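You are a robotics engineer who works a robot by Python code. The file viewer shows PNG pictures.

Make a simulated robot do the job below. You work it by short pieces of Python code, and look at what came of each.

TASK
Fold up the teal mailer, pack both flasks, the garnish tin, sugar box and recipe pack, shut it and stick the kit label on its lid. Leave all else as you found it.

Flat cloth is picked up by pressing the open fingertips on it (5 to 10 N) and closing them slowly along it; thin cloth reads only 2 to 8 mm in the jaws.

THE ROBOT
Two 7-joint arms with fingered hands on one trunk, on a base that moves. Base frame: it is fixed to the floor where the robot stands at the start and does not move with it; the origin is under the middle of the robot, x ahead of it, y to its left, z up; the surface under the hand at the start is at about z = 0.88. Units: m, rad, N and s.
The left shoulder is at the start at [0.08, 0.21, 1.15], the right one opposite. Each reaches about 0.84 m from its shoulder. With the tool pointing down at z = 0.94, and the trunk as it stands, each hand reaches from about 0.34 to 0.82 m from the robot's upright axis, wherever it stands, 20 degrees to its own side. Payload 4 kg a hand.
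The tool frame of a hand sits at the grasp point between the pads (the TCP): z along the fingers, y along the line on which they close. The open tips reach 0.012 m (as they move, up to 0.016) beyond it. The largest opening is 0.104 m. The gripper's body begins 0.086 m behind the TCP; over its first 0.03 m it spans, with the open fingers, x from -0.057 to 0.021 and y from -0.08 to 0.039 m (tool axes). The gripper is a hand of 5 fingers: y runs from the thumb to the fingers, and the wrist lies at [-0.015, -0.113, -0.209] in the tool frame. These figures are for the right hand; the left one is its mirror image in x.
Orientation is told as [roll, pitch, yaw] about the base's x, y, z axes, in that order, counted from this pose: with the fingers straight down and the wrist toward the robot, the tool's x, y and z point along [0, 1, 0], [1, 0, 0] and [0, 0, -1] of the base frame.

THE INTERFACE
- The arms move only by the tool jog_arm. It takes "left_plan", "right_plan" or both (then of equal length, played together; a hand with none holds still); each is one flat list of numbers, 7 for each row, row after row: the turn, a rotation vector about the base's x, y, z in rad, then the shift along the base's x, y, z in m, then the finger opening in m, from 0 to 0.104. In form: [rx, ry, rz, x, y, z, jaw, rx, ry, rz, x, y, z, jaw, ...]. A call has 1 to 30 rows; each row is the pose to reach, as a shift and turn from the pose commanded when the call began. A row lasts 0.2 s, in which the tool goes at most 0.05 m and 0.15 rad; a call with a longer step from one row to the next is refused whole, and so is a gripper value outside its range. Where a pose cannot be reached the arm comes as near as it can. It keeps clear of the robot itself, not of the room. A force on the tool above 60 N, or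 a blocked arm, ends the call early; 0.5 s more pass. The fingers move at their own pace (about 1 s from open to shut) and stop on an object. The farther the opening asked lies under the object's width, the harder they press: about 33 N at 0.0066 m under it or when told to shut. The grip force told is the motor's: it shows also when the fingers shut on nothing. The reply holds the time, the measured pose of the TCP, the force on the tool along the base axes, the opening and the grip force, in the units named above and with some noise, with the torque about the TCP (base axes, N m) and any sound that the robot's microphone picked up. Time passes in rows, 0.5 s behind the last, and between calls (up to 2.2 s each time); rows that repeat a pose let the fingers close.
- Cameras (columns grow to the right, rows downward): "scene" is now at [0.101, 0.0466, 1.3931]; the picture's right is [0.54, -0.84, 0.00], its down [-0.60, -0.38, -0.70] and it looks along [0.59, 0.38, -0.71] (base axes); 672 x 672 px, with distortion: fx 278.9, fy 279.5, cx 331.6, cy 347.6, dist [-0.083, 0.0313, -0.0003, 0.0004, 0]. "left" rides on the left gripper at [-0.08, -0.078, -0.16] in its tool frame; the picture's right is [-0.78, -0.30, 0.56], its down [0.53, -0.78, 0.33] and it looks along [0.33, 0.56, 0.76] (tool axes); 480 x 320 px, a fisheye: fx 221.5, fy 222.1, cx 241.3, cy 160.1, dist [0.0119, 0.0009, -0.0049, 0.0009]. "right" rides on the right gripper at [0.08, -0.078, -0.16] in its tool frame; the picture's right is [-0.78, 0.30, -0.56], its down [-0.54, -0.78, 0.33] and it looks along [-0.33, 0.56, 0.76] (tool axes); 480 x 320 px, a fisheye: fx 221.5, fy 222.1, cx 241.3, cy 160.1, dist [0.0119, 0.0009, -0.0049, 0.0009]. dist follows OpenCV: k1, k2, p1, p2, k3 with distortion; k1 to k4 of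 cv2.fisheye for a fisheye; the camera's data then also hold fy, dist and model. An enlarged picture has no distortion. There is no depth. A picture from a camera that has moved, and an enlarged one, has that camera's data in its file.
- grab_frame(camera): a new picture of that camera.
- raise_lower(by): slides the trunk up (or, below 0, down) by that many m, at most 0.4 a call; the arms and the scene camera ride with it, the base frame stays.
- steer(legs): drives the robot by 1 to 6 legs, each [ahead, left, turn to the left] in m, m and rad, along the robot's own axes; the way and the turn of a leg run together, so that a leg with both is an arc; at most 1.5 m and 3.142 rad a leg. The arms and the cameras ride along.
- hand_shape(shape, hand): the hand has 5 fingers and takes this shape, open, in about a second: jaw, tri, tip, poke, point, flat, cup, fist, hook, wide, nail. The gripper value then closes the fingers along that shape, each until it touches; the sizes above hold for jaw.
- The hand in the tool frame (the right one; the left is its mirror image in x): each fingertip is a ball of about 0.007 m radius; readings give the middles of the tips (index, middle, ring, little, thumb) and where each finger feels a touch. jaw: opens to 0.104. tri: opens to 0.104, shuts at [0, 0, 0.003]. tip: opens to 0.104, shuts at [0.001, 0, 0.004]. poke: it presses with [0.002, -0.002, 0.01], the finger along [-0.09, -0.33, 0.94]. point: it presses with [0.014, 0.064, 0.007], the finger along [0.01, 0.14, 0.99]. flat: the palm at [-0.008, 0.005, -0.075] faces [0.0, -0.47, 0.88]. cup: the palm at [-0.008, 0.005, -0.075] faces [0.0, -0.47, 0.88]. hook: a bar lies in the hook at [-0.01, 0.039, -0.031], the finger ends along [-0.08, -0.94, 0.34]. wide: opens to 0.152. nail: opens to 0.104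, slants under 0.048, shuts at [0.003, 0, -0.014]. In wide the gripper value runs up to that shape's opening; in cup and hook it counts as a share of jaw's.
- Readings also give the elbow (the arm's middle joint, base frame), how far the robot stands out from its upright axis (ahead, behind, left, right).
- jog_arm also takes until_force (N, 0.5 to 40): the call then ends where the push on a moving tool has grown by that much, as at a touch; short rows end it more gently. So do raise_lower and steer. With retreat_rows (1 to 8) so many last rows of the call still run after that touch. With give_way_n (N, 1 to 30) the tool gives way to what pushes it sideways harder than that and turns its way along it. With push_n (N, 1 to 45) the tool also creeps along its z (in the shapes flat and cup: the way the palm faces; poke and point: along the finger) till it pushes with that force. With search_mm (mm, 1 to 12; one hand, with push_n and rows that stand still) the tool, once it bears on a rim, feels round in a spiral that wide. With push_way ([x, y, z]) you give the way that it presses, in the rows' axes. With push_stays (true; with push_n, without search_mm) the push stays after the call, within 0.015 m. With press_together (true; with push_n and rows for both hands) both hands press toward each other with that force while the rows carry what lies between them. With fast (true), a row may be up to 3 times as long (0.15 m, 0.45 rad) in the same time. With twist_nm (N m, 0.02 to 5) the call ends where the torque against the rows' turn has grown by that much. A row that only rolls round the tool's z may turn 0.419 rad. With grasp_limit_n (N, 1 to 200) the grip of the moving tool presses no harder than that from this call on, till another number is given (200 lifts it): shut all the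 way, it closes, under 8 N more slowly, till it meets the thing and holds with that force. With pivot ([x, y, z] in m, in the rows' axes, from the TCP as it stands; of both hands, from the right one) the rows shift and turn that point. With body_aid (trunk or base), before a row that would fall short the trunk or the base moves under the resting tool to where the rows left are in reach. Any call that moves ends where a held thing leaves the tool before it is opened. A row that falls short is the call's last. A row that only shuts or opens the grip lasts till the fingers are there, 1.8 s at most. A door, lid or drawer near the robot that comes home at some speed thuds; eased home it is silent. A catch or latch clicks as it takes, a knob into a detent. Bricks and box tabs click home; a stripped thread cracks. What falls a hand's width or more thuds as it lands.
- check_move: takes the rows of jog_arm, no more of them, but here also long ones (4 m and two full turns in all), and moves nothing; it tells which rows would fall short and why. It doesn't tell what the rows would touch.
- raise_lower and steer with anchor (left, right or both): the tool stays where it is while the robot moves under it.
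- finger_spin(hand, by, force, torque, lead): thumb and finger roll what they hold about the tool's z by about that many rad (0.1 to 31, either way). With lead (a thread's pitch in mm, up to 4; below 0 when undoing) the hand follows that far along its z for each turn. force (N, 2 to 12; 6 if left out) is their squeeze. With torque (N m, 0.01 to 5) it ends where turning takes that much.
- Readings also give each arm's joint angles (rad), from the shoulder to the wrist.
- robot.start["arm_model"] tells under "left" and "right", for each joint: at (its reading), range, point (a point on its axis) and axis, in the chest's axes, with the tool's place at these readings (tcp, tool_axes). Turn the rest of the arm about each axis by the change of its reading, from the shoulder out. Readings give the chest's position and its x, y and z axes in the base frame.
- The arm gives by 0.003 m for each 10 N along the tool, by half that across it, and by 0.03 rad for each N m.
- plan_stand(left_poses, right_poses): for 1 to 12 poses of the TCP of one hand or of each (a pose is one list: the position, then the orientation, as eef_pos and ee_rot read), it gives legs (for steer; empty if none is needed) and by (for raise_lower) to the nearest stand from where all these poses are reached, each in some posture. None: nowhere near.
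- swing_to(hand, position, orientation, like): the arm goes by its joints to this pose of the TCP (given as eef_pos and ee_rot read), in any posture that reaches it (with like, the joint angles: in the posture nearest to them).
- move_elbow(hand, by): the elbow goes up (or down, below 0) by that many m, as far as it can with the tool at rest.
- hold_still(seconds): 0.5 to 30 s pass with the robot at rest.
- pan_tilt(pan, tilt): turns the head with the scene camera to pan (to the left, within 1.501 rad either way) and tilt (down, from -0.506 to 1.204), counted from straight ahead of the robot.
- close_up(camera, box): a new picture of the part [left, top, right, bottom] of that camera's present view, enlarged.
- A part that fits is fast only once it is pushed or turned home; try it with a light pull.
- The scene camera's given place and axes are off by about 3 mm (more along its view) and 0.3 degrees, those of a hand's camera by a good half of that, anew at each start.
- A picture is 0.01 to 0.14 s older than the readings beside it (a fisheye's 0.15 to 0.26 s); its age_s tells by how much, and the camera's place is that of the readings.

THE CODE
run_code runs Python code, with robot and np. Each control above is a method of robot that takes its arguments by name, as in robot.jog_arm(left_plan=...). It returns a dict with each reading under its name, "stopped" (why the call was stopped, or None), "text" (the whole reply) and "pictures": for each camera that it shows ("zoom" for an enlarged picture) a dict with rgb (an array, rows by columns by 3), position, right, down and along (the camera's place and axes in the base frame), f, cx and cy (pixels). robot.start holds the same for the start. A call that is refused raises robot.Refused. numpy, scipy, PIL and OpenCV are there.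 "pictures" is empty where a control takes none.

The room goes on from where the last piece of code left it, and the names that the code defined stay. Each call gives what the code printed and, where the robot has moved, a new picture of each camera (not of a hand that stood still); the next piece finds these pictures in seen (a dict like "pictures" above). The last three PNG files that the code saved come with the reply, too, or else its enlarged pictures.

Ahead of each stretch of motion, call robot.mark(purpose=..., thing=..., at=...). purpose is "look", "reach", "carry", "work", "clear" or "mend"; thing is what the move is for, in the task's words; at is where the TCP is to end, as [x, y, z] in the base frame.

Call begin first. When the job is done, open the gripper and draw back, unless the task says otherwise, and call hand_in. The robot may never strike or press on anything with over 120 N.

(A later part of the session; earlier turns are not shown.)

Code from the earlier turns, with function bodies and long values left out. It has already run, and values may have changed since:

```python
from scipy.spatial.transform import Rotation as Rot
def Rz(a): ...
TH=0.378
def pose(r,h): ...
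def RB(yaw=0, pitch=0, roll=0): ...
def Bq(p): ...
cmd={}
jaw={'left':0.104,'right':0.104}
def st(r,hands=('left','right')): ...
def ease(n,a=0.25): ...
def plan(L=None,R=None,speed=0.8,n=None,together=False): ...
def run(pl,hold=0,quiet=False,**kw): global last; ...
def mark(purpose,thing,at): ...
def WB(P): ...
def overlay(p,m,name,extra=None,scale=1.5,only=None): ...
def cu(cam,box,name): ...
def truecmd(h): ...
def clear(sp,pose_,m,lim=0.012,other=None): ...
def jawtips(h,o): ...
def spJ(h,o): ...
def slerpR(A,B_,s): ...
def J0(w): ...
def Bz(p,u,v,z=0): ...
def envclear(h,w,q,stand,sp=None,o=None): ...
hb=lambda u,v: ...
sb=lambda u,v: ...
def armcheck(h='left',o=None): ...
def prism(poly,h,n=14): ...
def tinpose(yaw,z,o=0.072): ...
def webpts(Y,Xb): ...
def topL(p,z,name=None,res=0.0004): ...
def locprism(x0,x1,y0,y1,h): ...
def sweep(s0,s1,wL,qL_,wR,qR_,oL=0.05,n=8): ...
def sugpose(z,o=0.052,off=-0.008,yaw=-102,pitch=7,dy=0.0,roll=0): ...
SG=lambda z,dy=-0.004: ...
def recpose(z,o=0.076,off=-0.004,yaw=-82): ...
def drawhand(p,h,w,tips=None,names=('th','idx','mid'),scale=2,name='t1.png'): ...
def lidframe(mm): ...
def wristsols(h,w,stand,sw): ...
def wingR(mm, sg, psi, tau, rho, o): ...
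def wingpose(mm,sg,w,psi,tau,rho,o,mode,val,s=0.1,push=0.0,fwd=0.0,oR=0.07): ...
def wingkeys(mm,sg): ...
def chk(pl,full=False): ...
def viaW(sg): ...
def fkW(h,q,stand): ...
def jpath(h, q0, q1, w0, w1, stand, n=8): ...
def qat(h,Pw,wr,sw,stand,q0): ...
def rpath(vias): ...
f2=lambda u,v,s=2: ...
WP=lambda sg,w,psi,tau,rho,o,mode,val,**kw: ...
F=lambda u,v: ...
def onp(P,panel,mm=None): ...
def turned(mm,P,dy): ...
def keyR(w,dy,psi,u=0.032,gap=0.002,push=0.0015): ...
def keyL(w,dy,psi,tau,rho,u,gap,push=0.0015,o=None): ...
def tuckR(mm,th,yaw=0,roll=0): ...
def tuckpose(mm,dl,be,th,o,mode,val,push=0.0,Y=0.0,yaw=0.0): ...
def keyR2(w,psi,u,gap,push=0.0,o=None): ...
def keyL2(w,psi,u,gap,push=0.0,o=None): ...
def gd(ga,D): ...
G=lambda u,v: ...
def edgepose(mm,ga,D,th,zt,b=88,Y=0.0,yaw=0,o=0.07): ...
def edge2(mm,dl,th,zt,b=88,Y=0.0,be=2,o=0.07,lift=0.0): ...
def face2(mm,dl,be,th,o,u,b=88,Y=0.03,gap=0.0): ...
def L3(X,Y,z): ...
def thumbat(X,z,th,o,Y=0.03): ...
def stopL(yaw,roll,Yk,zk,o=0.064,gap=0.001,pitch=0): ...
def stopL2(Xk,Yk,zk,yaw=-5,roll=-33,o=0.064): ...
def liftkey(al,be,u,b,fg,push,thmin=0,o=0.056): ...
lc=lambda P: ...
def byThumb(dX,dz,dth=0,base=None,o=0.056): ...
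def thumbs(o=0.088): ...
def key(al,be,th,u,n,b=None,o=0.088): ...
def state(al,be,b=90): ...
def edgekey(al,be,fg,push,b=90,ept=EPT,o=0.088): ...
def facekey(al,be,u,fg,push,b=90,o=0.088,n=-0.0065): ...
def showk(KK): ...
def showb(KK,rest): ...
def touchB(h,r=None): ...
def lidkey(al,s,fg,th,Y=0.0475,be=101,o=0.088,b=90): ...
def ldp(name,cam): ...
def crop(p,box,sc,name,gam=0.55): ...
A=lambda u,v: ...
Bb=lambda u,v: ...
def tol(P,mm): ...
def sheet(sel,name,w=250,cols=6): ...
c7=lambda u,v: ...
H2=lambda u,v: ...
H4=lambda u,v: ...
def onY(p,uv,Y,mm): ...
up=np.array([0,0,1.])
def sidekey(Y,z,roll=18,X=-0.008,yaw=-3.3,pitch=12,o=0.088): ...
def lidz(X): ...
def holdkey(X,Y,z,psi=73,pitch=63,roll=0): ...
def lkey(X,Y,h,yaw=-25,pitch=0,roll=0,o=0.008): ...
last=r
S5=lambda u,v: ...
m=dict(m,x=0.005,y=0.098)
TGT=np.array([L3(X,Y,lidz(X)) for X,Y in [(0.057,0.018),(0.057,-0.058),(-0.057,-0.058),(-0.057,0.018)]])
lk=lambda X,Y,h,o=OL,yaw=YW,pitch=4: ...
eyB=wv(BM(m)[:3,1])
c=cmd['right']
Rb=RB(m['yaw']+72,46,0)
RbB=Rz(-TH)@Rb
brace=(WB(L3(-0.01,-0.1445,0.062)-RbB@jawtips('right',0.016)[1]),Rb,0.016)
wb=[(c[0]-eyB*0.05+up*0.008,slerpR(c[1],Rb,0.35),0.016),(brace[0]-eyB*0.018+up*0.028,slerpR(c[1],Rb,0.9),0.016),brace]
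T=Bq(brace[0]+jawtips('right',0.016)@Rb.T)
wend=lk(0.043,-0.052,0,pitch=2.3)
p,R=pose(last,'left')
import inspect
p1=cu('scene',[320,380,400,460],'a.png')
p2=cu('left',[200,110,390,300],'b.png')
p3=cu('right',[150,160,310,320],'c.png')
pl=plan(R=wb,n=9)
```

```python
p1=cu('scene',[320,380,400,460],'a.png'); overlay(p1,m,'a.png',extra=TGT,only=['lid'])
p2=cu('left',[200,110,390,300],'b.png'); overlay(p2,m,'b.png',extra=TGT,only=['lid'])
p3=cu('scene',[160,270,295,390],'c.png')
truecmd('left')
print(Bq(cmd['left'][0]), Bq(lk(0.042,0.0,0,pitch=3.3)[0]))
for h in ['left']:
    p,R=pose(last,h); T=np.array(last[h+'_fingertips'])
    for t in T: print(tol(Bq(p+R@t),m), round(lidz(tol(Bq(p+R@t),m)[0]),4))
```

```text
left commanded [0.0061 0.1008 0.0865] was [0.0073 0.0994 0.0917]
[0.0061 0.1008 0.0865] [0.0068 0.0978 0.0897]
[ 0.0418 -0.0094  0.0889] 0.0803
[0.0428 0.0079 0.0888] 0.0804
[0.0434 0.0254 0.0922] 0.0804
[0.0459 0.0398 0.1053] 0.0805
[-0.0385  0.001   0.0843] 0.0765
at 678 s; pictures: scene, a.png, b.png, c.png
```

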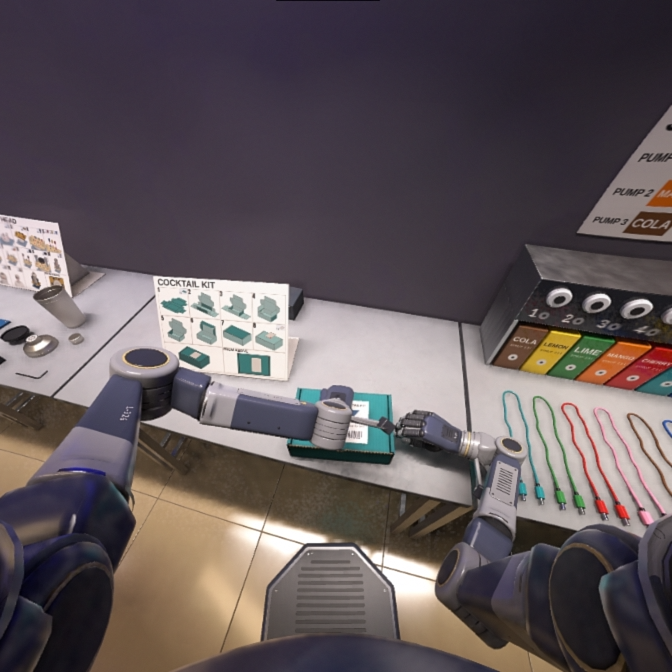

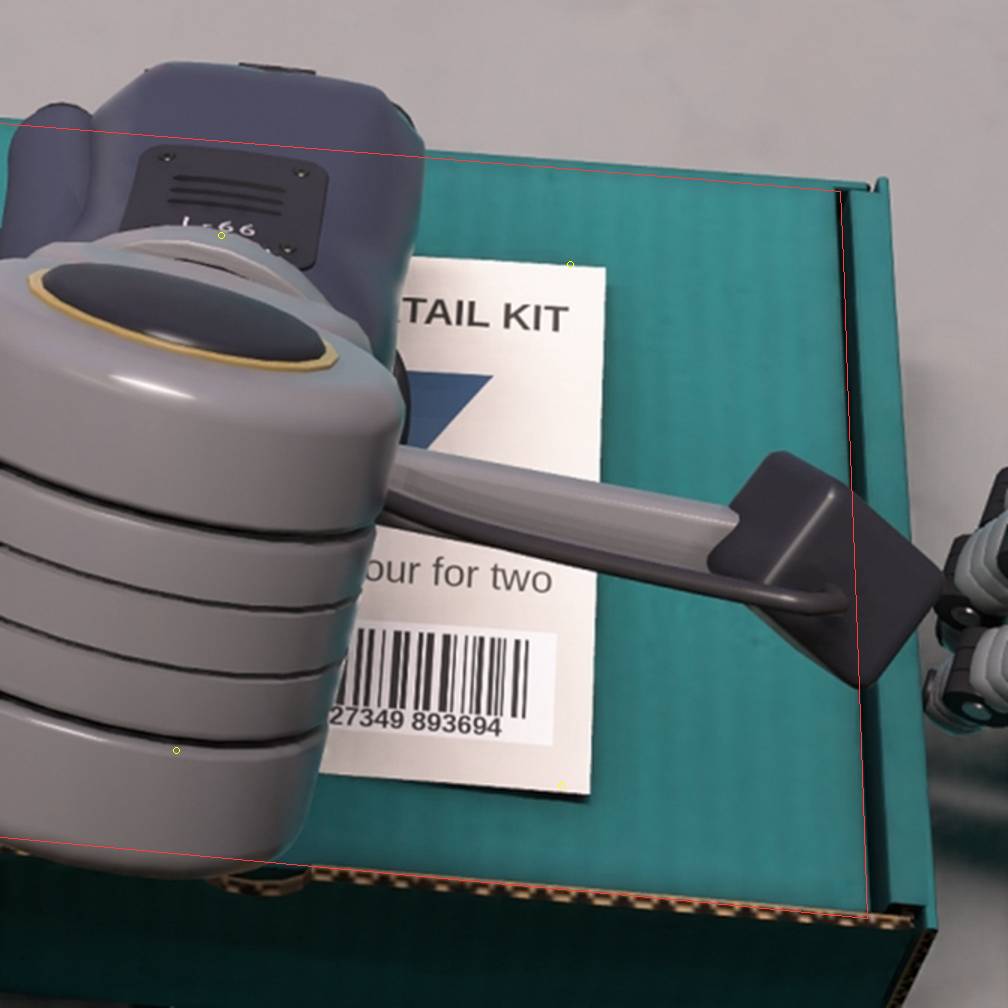

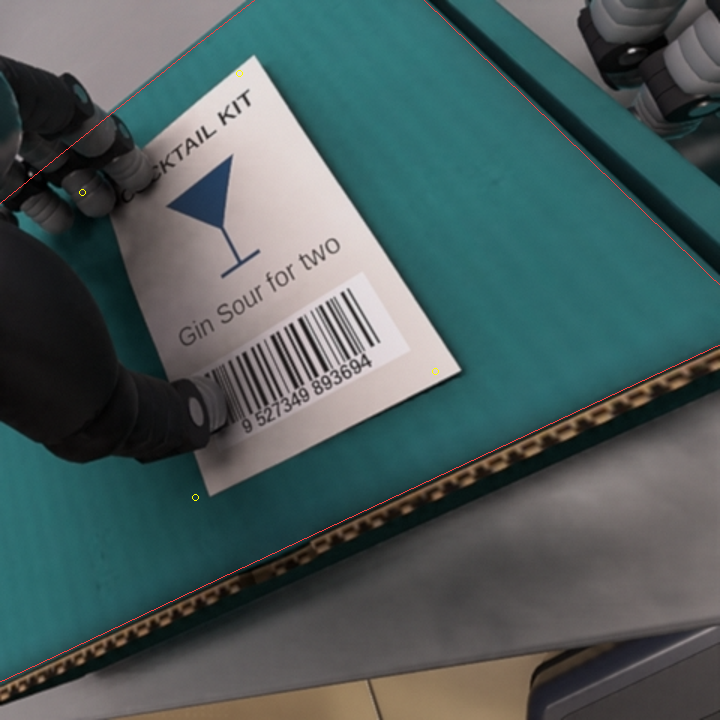

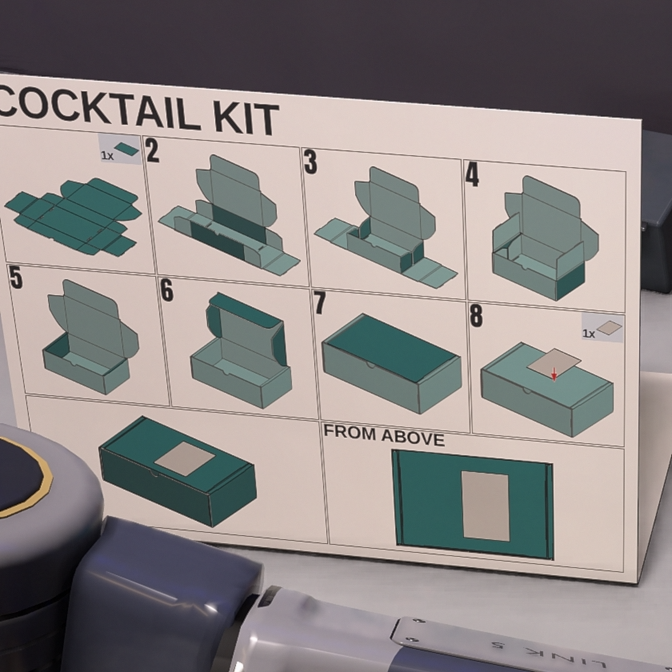

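```python
def onlid(p,u,v,s=1.5):
    u=(u+0.5)/s-0.5; v=(v+0.5)/s-0.5
    z=0.078
    for i in range(4):
        q=tol(Bz(p,u,v,z),m); z=lidz(q[0])+0.0005
    return q
print('scene',onlid(p1,606,267),onlid(p1,590,794))
print('left',onlid(p2,254,56),onlid(p2,461,370),onlid(p2,210,495))
print([tol(t,m) for t in TGT])
```

```text
scene [ 0.0568 -0.0657  0.0815] [-0.0584 -0.0637  0.076 ]
left [ 0.0588 -0.0655  0.0816] [-0.0595 -0.0633  0.076 ] [-0.0583  0.0131  0.076 ]
[array([0.057, 0.018, 0.081]), array([ 0.057, -0.058,  0.081]), array([-0.057 , -0.058 ,  0.0756]), array([-0.057 ,  0.018 ,  0.0756])]
at 678 s; pictures: none, as the robot has not moved
```

```python
p0,R0_=cmd['left']
sh=WB(L3(0.001,-0.057,0))-WB(L3(0,0,0))
Rn=lk(0.043,-0.057,0,pitch=2.3)[1]
w=[(p0+sh*0.12,Rn,jaw['left']),(p0+sh,Rn,jaw['left'])]
pl=plan(L=w,n=11); print(chk(pl))
mark('work','kit label',p0+sh)
r=run(pl,hold=1,push_n=10)
p,R=pose(last,'left'); T=np.array(last['left_fingertips'])
for t in T: print(tol(Bq(p+R@t),m), round(lidz(tol(Bq(p+R@t),m)[0]),4))
print(touchB('left')); st(r,('right',))
p1=cu('scene',[320,380,400,460],'a.png'); overlay(p1,m,'a.png',extra=TGT,only=['lid'])
p2=cu('left',[200,110,390,300],'b.png'); overlay(p2,m,'b.png',extra=TGT,only=['lid'])
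```

```text
every row is in reach
left B [0.0162 0.045  0.0906] roll,-pitch,yaw [ 0.2 -2.1  3.6] F [-0.8  3.   8.8] T [ 0.06  0.07 -0.01] open 0.0639 grip 0.6 q [ 0.02  1.14 -1.86  1.49  0.42 -1.28  1.67]
  > left_touch: [-, [0.0073, 0.0384, 0.0114], -, -, [-0.0002, -0.045, 0.0113]]
  > left joints allow a turn about the tool's z of: [1.047, -2.094]
[ 0.0441 -0.062   0.089 ] 0.0804
[ 0.0447 -0.0445  0.0884] 0.0805
[ 0.0465 -0.0278  0.0916] 0.0805
[ 0.0493 -0.0135  0.1047] 0.0807
[-0.0354 -0.0483  0.0863] 0.0766
{'mid': array([0.0544, 0.0548, 0.0807]), 'th': array([-0.0283,  0.042 ,  0.0776])}
right B [-0.0015 -0.0566  0.0532] roll,-pitch,yaw [ -0.1 -45.7  78.7] F [ 0.3 -0.2  0.4] T [-0.01  0.    0.04] open 0.0182 grip 0.1 q [ 0.47  0.14  0.22  1.1   1.33 -1.78 -1.94]
  > left_touch: [-, [0.0073, 0.0384, 0.0114], -, -, [-0.0002, -0.045, 0.0113]]
  > left joints allow a turn about the tool's z of: [1.047, -2.094]
at 680 s; pictures: scene, left, a.png, b.png
```

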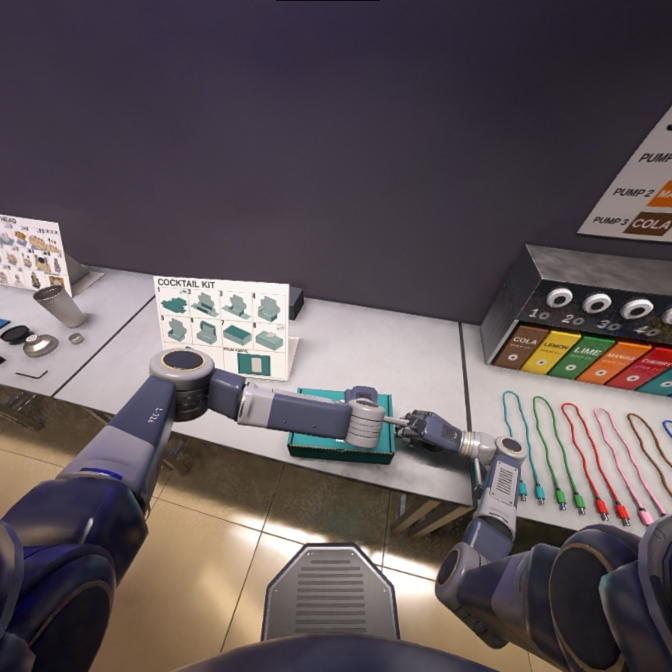

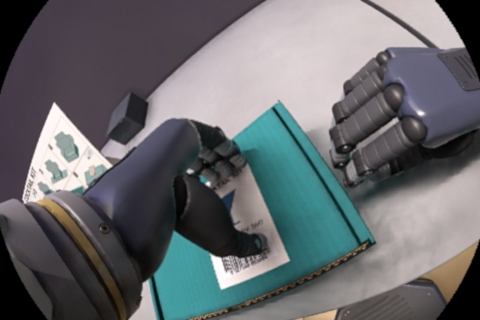

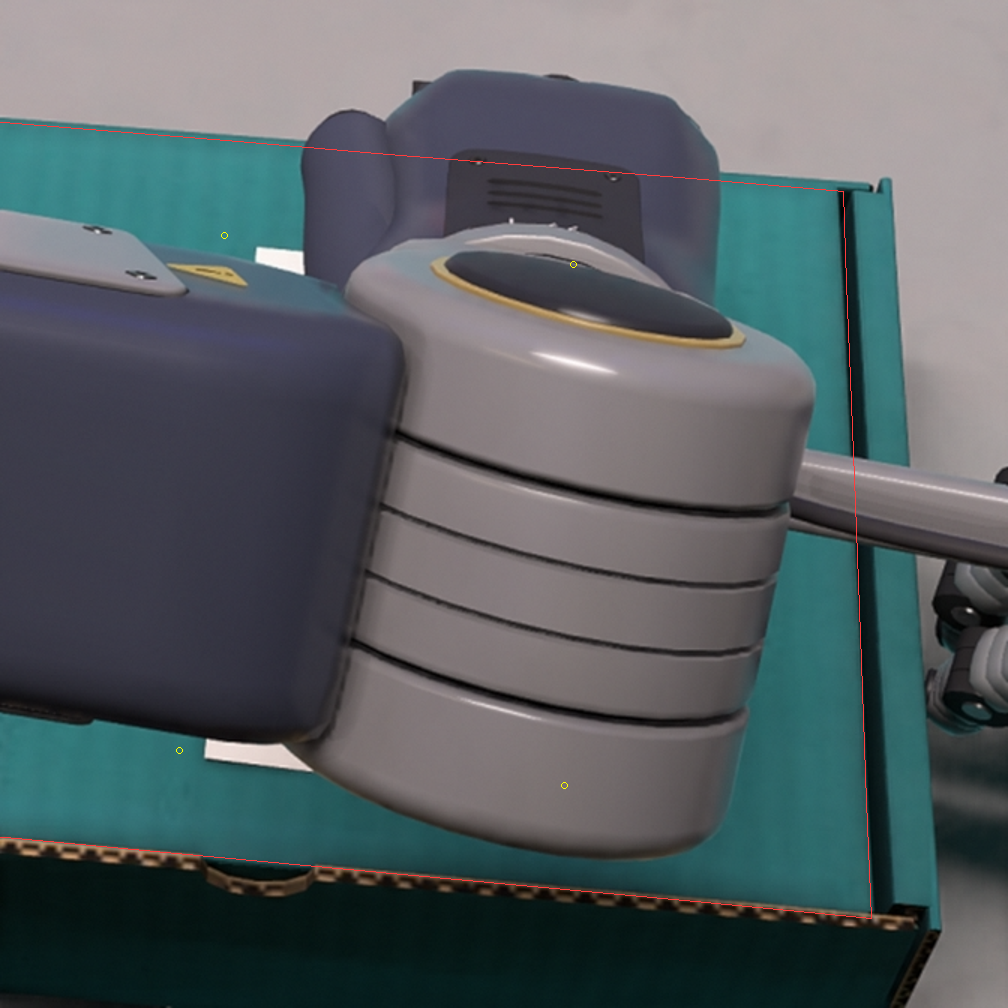

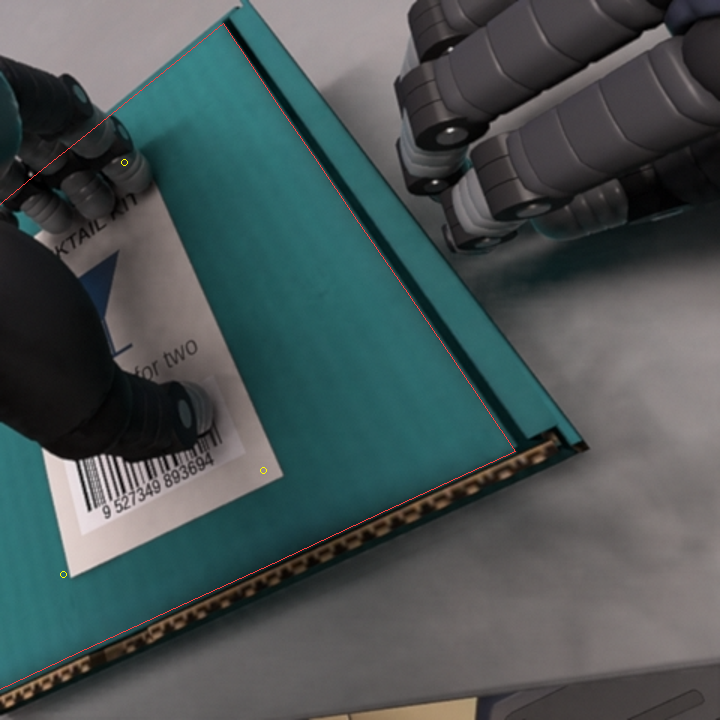

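```python
for o in (0.008,0.014,0.02,0.064,0.066,0.088,0.092):
    print(o,np.round(jawtips('left',o),4).tolist())
print(last['left_fingertips'])
def tipsL(k):
    return np.array([np.r_[tol(Bq(k[0]+k[1]@t),m)] for t in jawtips('left',k[2])])
for k in (lk(0.0165,-0.064,0,o=0.016,yaw=-9,pitch=2.3),lk(0.0165,0.008,0,o=0.016,yaw=-9,pitch=2.3),lk(0.054,0.0,0,o=0.09,yaw=-5,pitch=2.3),lk(0.054,-0.07,0,o=0.09,yaw=-5,pitch=2.3)):
    T=tipsL(k); T[:,2]-=lidz(T[:,0]); print(Bq(k[0]),T.round(4).tolist())
    print(clear(spJ('left',k[2]),k[:2],m,other=(spJ('right',0.016),cmd['right'])) if False else '')
```

```text
0.008 [[-0.006, 0.011, 0.0039], [0.011, 0.011, 0.004], [0.0271, 0.012, 0.0], [0.0421, 0.0136, -0.0125], [-0.0, -0.012, 0.0029]]
0.014 [[-0.006, 0.014, 0.0039], [0.011, 0.014, 0.004], [0.0271, 0.015, 0.0], [0.0421, 0.0163, -0.0129], [-0.0, -0.015, 0.0029]]
0.02 [[-0.006, 0.017, 0.0038], [0.011, 0.017, 0.004], [0.0272, 0.018, 0.0], [0.0422, 0.019, -0.0133], [-0.0, -0.018, 0.0028]]
0.064 [[-0.006, 0.039, 0.0034], [0.011, 0.039, 0.004], [0.0276, 0.04, 0.0], [0.0426, 0.0389, -0.0163], [-0.0, -0.04, 0.0024]]
0.066 [[-0.006, 0.04, 0.0034], [0.011, 0.04, 0.004], [0.0276, 0.041, 0.0], [0.0426, 0.0398, -0.0164], [-0.0, -0.041, 0.0024]]
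0.088 [[-0.006, 0.051, 0.0032], [0.011, 0.051, 0.004], [0.0278, 0.052, 0.0], [0.0428, 0.0498, -0.0179], [-0.0, -0.052, 0.0022]]
0.092 [[-0.006, 0.053, 0.0031], [0.011, 0.053, 0.004], [0.0279, 0.054, 0.0], [0.0429, 0.0516, -0.0182], [-0.0, -0.054, 0.0021]]
[[-0.006, 0.0395, 0.003], [0.0115, 0.0391, 0.0037], [0.0283, 0.0401, 0.0006], [0.0428, 0.0426, -0.0124], [0.0034, -0.0407, 0.0028]]
[0.0136 0.0345 0.0904] [[0.0152, -0.0724, 0.0082], [0.0178, -0.0556, 0.0078], [0.0212, -0.0398, 0.0118], [0.0242, -0.0251, 0.0247], [-0.0145, -0.0616, 0.0093]]

[0.0052 0.106  0.0904] [[0.0152, -0.0004, 0.0082], [0.0178, 0.0164, 0.0078], [0.0212, 0.0322, 0.0118], [0.0242, 0.0469, 0.0247], [-0.0145, 0.0104, 0.0093]]

[0.0066 0.1003 0.0904] [[0.0532, -0.0085, 0.0084], [0.0548, 0.0085, 0.0076], [0.0571, 0.0252, 0.0114], [0.0553, 0.0404, 0.0295], [-0.0508, 0.0067, 0.0102]]

[0.0148 0.0307 0.0904] [[0.0532, -0.0785, 0.0084], [0.0548, -0.0615, 0.0076], [0.0571, -0.0448, 0.0114], [0.0553, -0.0296, 0.0295], [-0.0508, -0.0633, 0.0102]]

at 680 s; pictures: none, as the robot has not moved
```

```python
truecmd('left')
k1=lk(0.0165,-0.063,0.000,o=0.016,yaw=-9,pitch=2.3)
k2=lk(0.0165,0.009,0,o=0.016,yaw=-9,pitch=2.3)
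k3=lk(0.054,-0.069,0,o=0.09,yaw=-5,pitch=2.3)
for k in (k1,k2,k3): print(clear(spJ('left',k[2]),k[:2],m,other=(spJ('right',0.016),cmd['right'])))
pc,Rc=pose(last,'left')
zup=np.array([0,0,1.0])
a=(pc+zup*0.007,cmd['left'][1],jaw['left'])
seq=[(pc+zup*0.003,cmd['left'][1],jaw['left']),a]
from scipy.spatial.transform import Slerp
sl=Slerp([0,1],Rot.from_matrix([a[1],k1[1]]))
for s,hh,o in ((0.3,0.008,0.016),(0.65,0.008,0.016),(0.9,0.006,0.016),(1,0.003,0.016),(1,0.0005,0.016)):
    p=pc*(1-s)+k1[0]*s+zup*hh; seq.append((p,sl(s).as_matrix(),o))
pl={'left':seq}; print(chk(pl))
mark('reach','kit label',k1[0])
r=run(pl)
print(touchB('left'), last['left_fingertips'])
```

```text
left commanded [0.0137 0.0442 0.0862] was [0.0162 0.045  0.0906]
lid:midT -2
lid:midT -2
lid:midT -2
every row is in reach
left B [0.014  0.0354 0.0906] roll,-pitch,yaw [ 0.1 -2.4 -2.3] F [-0.3  0.3  0.7] T [-0.02  0.03  0.04] open 0.0174 grip 0.1 q [ 0.04  1.14 -1.87  1.51  0.41 -1.21  1.6 ]
  > left_touch: [-, -, -, -, [-0.003, -0.019, 0.012]]
  > left joints allow a turn about the tool's z of: [1.047, -2.269]
{'th': array([-0.0046,  0.0332,  0.0778])} [[-0.0061, 0.0154, 0.0043], [0.0115, 0.0149, 0.0042], [0.0279, 0.0158, -0.0004], [0.0429, 0.0173, -0.0114], [-0.0014, -0.0161, 0.0024]]
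at 683 s; pictures: scene, left
```

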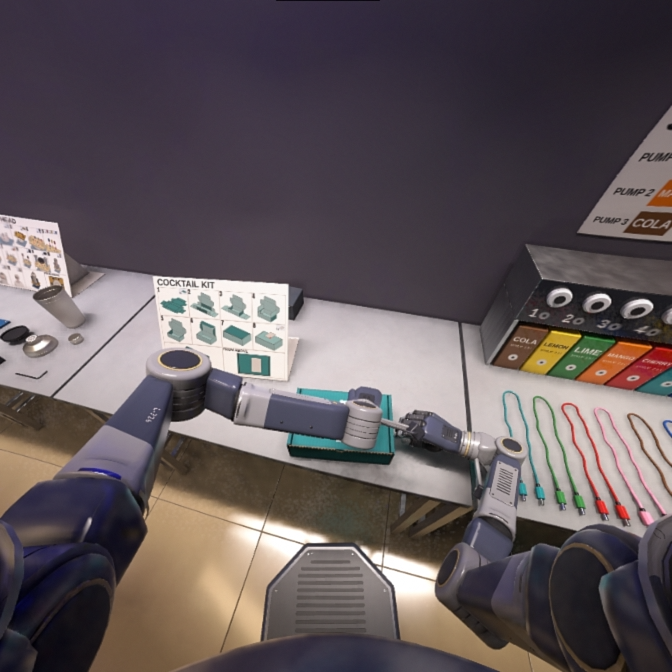

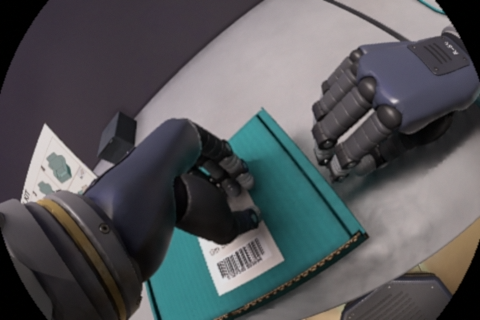

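```python
p0=cmd['left'][0]; Rn=lk(0.0165,0,0,o=0.016,yaw=-9,pitch=1.5)[1]
sh=WB(L3(0,0.074,0))-WB(L3(0,0,0))
seq=[(p0,Rn,0.016)]*3+[(p0+sh*s,Rn,0.016) for s in ease(12)]
pl={'left':seq}; print(ease(12)); print(chk(pl))
mark('work','kit label',p0+sh)
r=run(pl,hold=1,push_n=12)
p,R=pose(last,'left'); T=np.array(last['left_fingertips'])
for t in T: print(tol(Bq(p+R@t),m), round(lidz(tol(Bq(p+R@t),m)[0]),4))
print({k:tol(v,m) for k,v in touchB('left').items()})
p1=cu('scene',[320,380,400,460],'a.png'); overlay(p1,m,'a.png',extra=TGT,only=['lid'])
p2=cu('left',[200,110,390,300],'b.png'); overlay(p2,m,'b.png',extra=TGT,only=['lid'])
```

```text
[0.0409 0.1141 0.2102 0.3072 0.4041 0.5011 0.5981 0.695  0.792  0.8878 0.9601 1.    ]
every row is in reach
left B [0.0051 0.1047 0.0909] roll,-pitch,yaw [-0.3 -1.4 -2.4] F [ 0.5 -3.6 11.3] T [-0.07  0.19  0.06] open 0.0153 grip 0.0 q [ 0.3   1.14 -1.95  1.66  0.38 -1.14  1.52]
  > left_touch: [-, [0.0074, 0.0129, 0.0123], -, -, [-0.0053, -0.0193, 0.0124]]
  > left joints allow a turn about the tool's z of: [1.047, -2.269]
[ 0.0152 -0.0018  0.087 ] 0.079
[0.0175 0.0156 0.087 ] 0.0792
[0.0209 0.0317 0.0915] 0.0793
[0.0245 0.0464 0.1025] 0.0795
[-0.0137  0.0084  0.0869] 0.0777
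{'mid': array([0.0151, 0.0118, 0.0789]), 'th': array([-0.0187,  0.0043,  0.0781])}
at 686 s; pictures: scene, left, a.png, b.png
```

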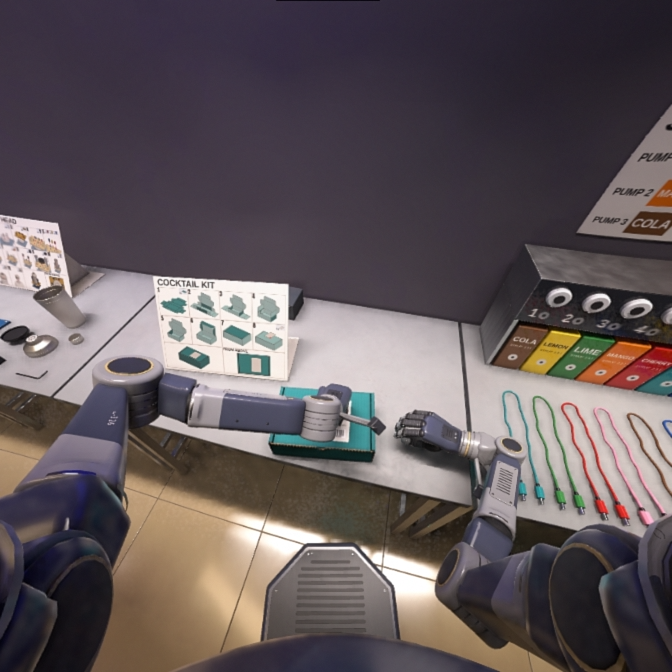

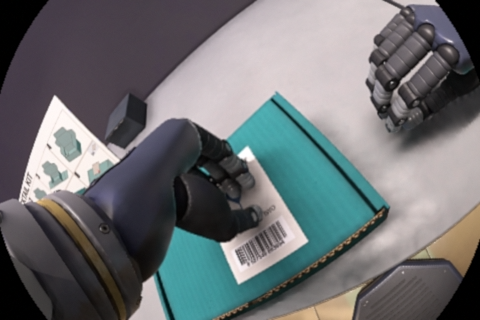

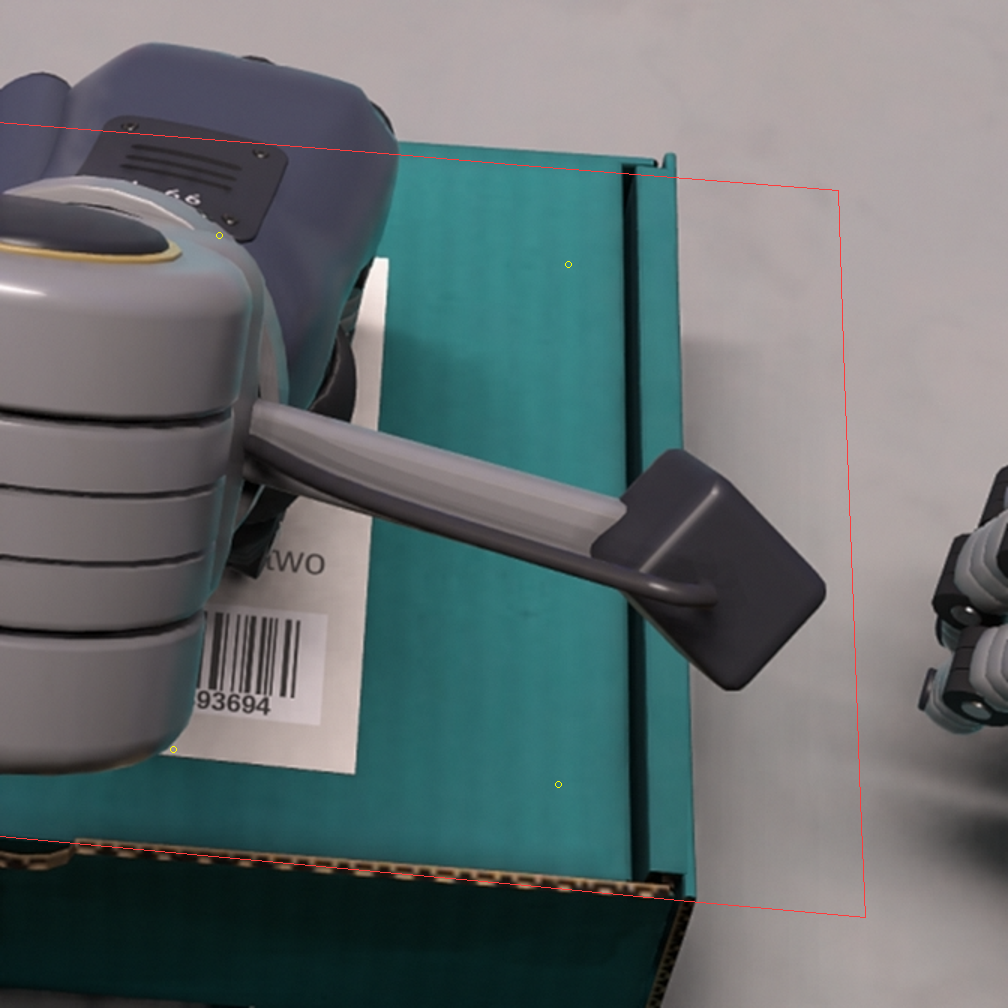

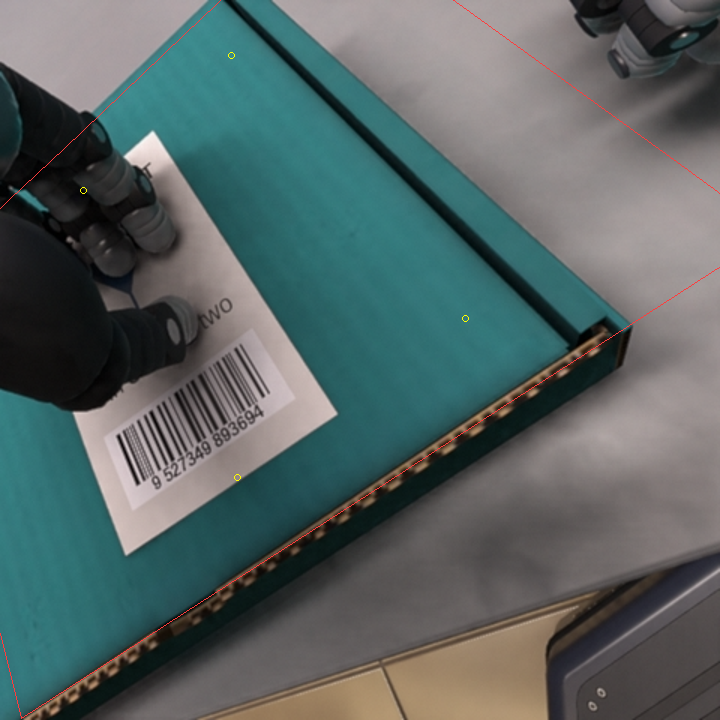

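```python
def ptB(p,u,v,X,s=1.5):
    return Bz(p,(u+0.5)/s-0.5,(v+0.5)/s-0.5,lidz(X)+0.0005)[:2]
loc=np.array([[0.0568,-0.0657],[-0.0584,-0.0637],[0.0588,-0.0655],[-0.0595,-0.0633],[-0.0583,0.0131]])
obs=np.array([ptB(p1,388,258,0.057),ptB(p1,356,774,-0.058),ptB(p2,153,131,0.057),ptB(p2,337,413,-0.058),ptB(p2,126,555,-0.058)])
from scipy.optimize import least_squares
def res(x):
    c,s=np.cos(np.radians(x[2])),np.sin(np.radians(x[2]))
    return (np.c_[x[0]+c*loc[:,0]-s*loc[:,1],x[1]+s*loc[:,0]+c*loc[:,1]]-obs).ravel()
f=least_squares(res,[0,0.146,6.7]); print(f.x,(f.fun*1000).round(1))
mold=dict(m); TGTl=[tol(t,m) for t in TGT]
m['x'],m['y'],m['yaw']=[float(v) for v in f.x]
TGT=np.array([L3(*t) for t in TGTl])
overlay(p1,m,'a.png',extra=TGT,only=['lid']); overlay(p2,m,'b.png',extra=TGT,only=['lid'])
p3=cu('scene',[240,340,420,480],'c.png'); overlay(p3,m,'c.png',extra=TGT,only=['lid','f'])
print({k:tol(v,m) for k,v in touchB('left').items()})
for X,Y in ((-0.078,0.14),(0.083,0.14),(-0.078,-0.14)): print(L3(X,Y,0))
```

```text
[-0.0008  0.1444  6.2459] [ 1.5 -0.2 -0.7  1.7  2.8 -0.4 -2.3  0.2 -1.4 -1.3]
{'mid': array([ 0.0157, -0.0349,  0.0789]), 'th': array([-0.018 , -0.0426,  0.0781])}
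[-0.0936  0.2751  0.    ]
[0.0665 0.2926 0.    ]
[-0.0631 -0.0032  0.    ]
at 686 s; pictures: a.png, b.png, c.png
```

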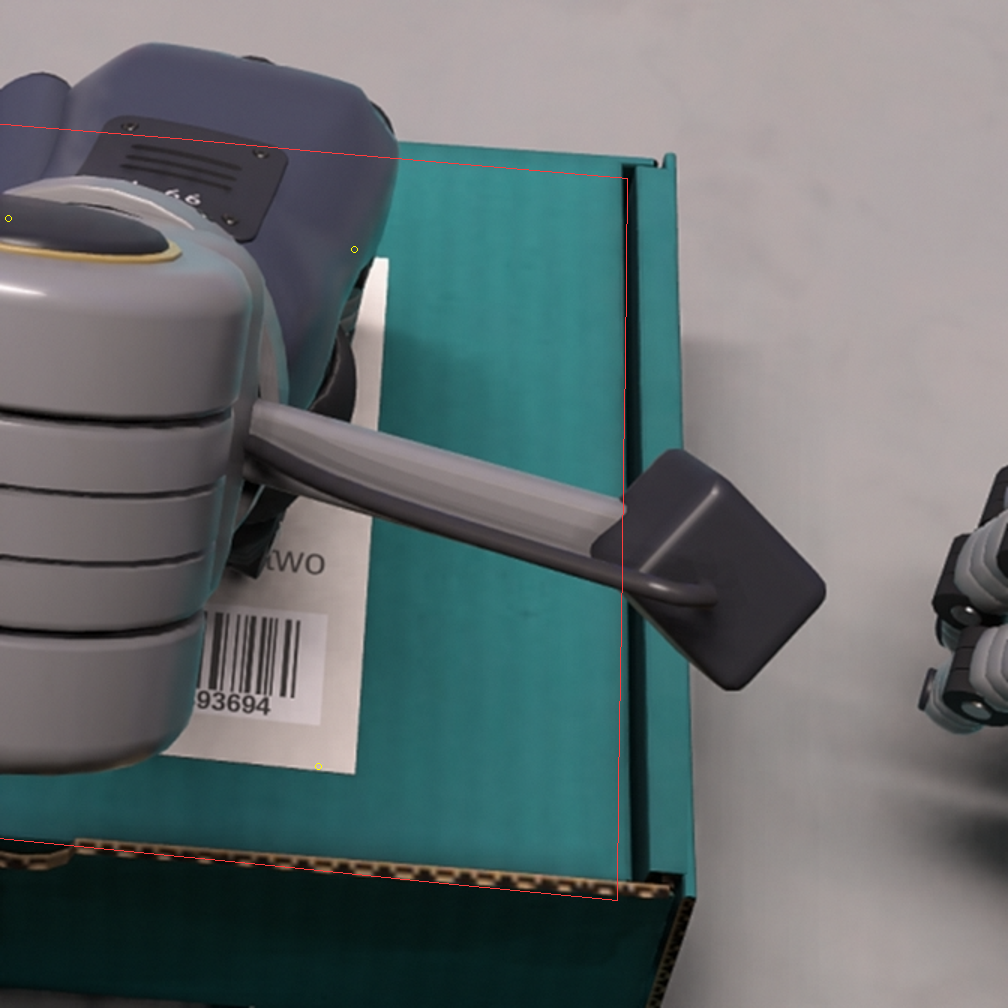

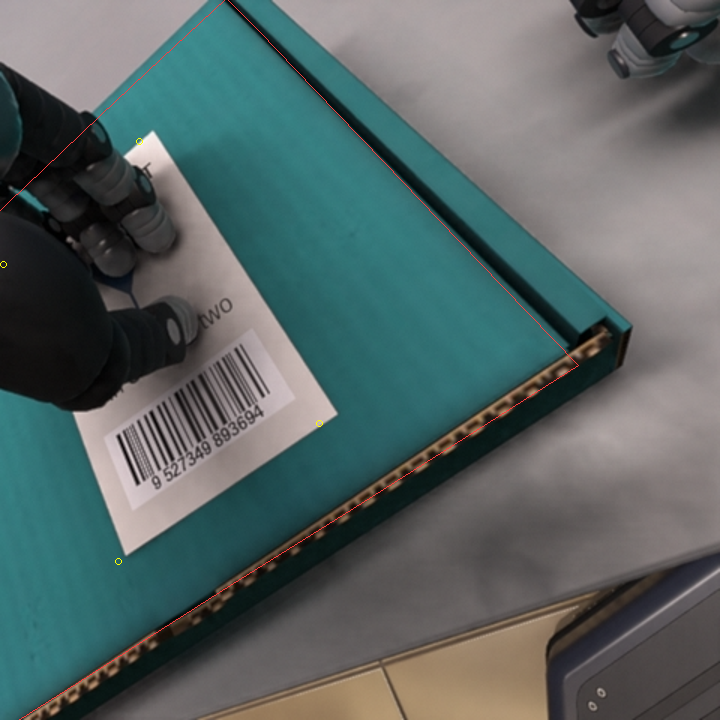

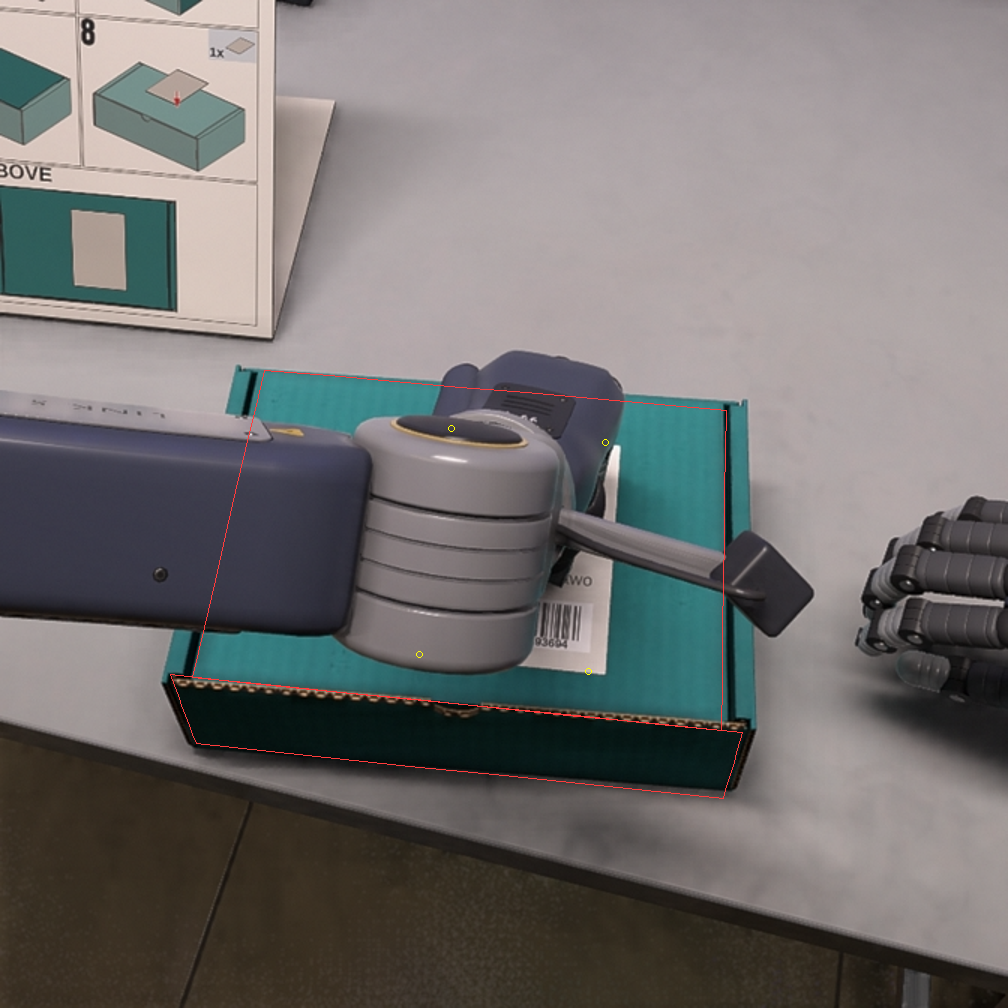

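```python
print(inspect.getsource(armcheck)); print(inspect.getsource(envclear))
def L3m(mm,X,Y,z):
    c,s=np.cos(np.radians(mm['yaw'])),np.sin(np.radians(mm['yaw'])); return np.array([mm['x']+c*X-s*Y,mm['y']+s*X+c*Y,z])
d=WB(L3(0,-0.1405,0))-WB(L3m(mold,0,-0.14,0))
brace2=(brace[0]+d,brace[1],0.016); print(Bq(brace2[0]), clear(spJ('right',0.016),brace2[:2],m))
truecmd('left')
k1=lk(0.0155,0.004,0.000,o=0.016,yaw=-9,pitch=1.5)
pc,Rc=pose(last,'left')
sl=Slerp([0,1],Rot.from_matrix([cmd['left'][1],k1[1]]))
seq=[]
for s,hh in ((0,0.002),(0.05,0.007),(0.3,0.009),(0.65,0.009),(0.92,0.007),(1,0.003),(1,0.0008)):
    seq.append((pc*(1-s)+k1[0]*s+zup*hh,sl(s).as_matrix(),0.016))
plR=plan(R=[brace2],n=len(seq))
pl={'left':seq,'right':plR['right']}; print(len(plR['right']),chk(pl))
print(envclear(spJ('left',0.016),k1[:2]))
```

```text
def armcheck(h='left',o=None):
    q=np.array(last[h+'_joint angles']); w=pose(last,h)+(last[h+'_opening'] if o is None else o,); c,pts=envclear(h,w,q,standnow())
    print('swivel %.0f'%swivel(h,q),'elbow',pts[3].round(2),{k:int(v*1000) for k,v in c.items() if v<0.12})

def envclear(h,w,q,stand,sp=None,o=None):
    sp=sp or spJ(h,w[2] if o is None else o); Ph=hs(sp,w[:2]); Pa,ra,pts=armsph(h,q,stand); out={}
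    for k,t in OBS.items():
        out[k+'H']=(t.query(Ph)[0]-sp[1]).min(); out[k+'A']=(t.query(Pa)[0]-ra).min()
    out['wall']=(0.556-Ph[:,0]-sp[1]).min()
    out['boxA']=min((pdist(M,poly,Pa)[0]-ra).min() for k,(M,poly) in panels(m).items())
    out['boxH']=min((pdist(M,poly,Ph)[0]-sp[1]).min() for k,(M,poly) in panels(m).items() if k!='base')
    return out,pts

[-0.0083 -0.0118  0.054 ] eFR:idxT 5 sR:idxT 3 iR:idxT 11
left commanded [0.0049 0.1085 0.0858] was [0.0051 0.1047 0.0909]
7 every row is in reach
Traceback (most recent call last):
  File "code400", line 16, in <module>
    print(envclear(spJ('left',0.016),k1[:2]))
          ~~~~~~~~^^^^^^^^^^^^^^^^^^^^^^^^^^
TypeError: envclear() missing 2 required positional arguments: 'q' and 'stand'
at 686 s; pictures: scene
```

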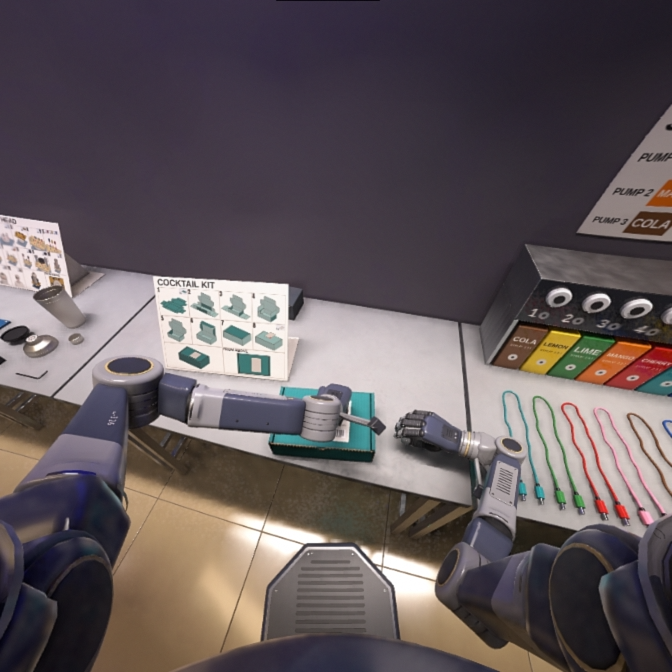

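```python
armcheck('left')
mark('reach','kit label',k1[0])
r=run(pl)
print({k:tol(v,m) for k,v in touchB('left').items()})
p0=cmd['left'][0]; Rn=k1[1]
sh=WB(L3(0,-0.054,0))-WB(L3(0,0,0))
seq=[(p0,Rn,0.016)]*3+[(p0+sh*s,Rn,0.016) for s in ease(9)]
pl={'left':seq}
if not r['stopped'] and np.linalg.norm(r['right_contact_force'])<4 and np.linalg.norm(r['left_contact_force'])<8:
    mark('work','kit label',p0+sh)
    r=run(pl,hold=1,push_n=12); st(r,('right',))
    print({k:tol(v,m) for k,v in touchB('left').items()})
    armcheck('left')
p1=cu('scene',[300,380,380,460],'a.png'); overlay(p1,m,'a.png',extra=TGT,only=['lid'])
p2=cu('left',[200,110,390,300],'b.png'); overlay(p2,m,'b.png',extra=TGT,only=['lid'])
```

```text
swivel 95 elbow [-0.17  0.41  0.38] {'boxH': -1}
left B [0.0004 0.15   0.0922] roll,-pitch,yaw [ 0.2 -1.3 -2.9] F [ 0.1 -0.4  0.6] T [-0.    0.02  0.  ] open 0.0153 grip 0.0 q [ 0.46  1.18 -2.01  1.74  0.37 -1.08  1.48]
right B [-0.008  -0.0109  0.0545] roll,-pitch,yaw [ -0.1 -45.7  78.7] F [0.1 0.4 0.1] T [ 0.01 -0.   -0.02] open 0.0182 grip 0.1 q [ 0.37  0.07  0.16  1.19  1.4  -1.64 -1.9 ]
  > left joints allow a turn about the tool's z of: [1.047, -2.269]
  > right joints allow a turn about the tool's z of: [4.189, -1.571]
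{}
left B [0.0057 0.0974 0.0908] roll,-pitch,yaw [ 0.3 -1.6 -2.8] F [-1.5  4.3 12.6] T [-0.05 -0.02 -0.03] open 0.0166 grip 0.0 q [ 0.28  1.11 -1.91  1.64  0.37 -1.17  1.5 ]
  > left_touch: [[-0.0109, 0.0159, 0.012], -, -, -, [-0.0034, -0.0197, 0.0124]]
  > left joints allow a turn about the tool's z of: [1.047, -2.269]
right B [-0.0081 -0.0116  0.054 ] roll,-pitch,yaw [ -0.2 -45.7  78.7] F [0.5 0.9 0.4] T [-0.03 -0.02 -0.04] open 0.0182 grip 0.1 q [ 0.37  0.07  0.16  1.18  1.4  -1.64 -1.9 ]
  > left_touch: [[-0.0109, 0.0159, 0.012], -, -, -, [-0.0034, -0.0197, 0.0124]]
  > left joints allow a turn about the tool's z of: [1.047, -2.269]
{'idx': array([ 0.0157, -0.0607,  0.0792]), 'th': array([-0.0183, -0.0478,  0.0778])}
swivel 98 elbow [-0.17  0.4   0.37] {'boxH': -1}
at 691 s; pictures: scene, right, left, a.png, b.png
```

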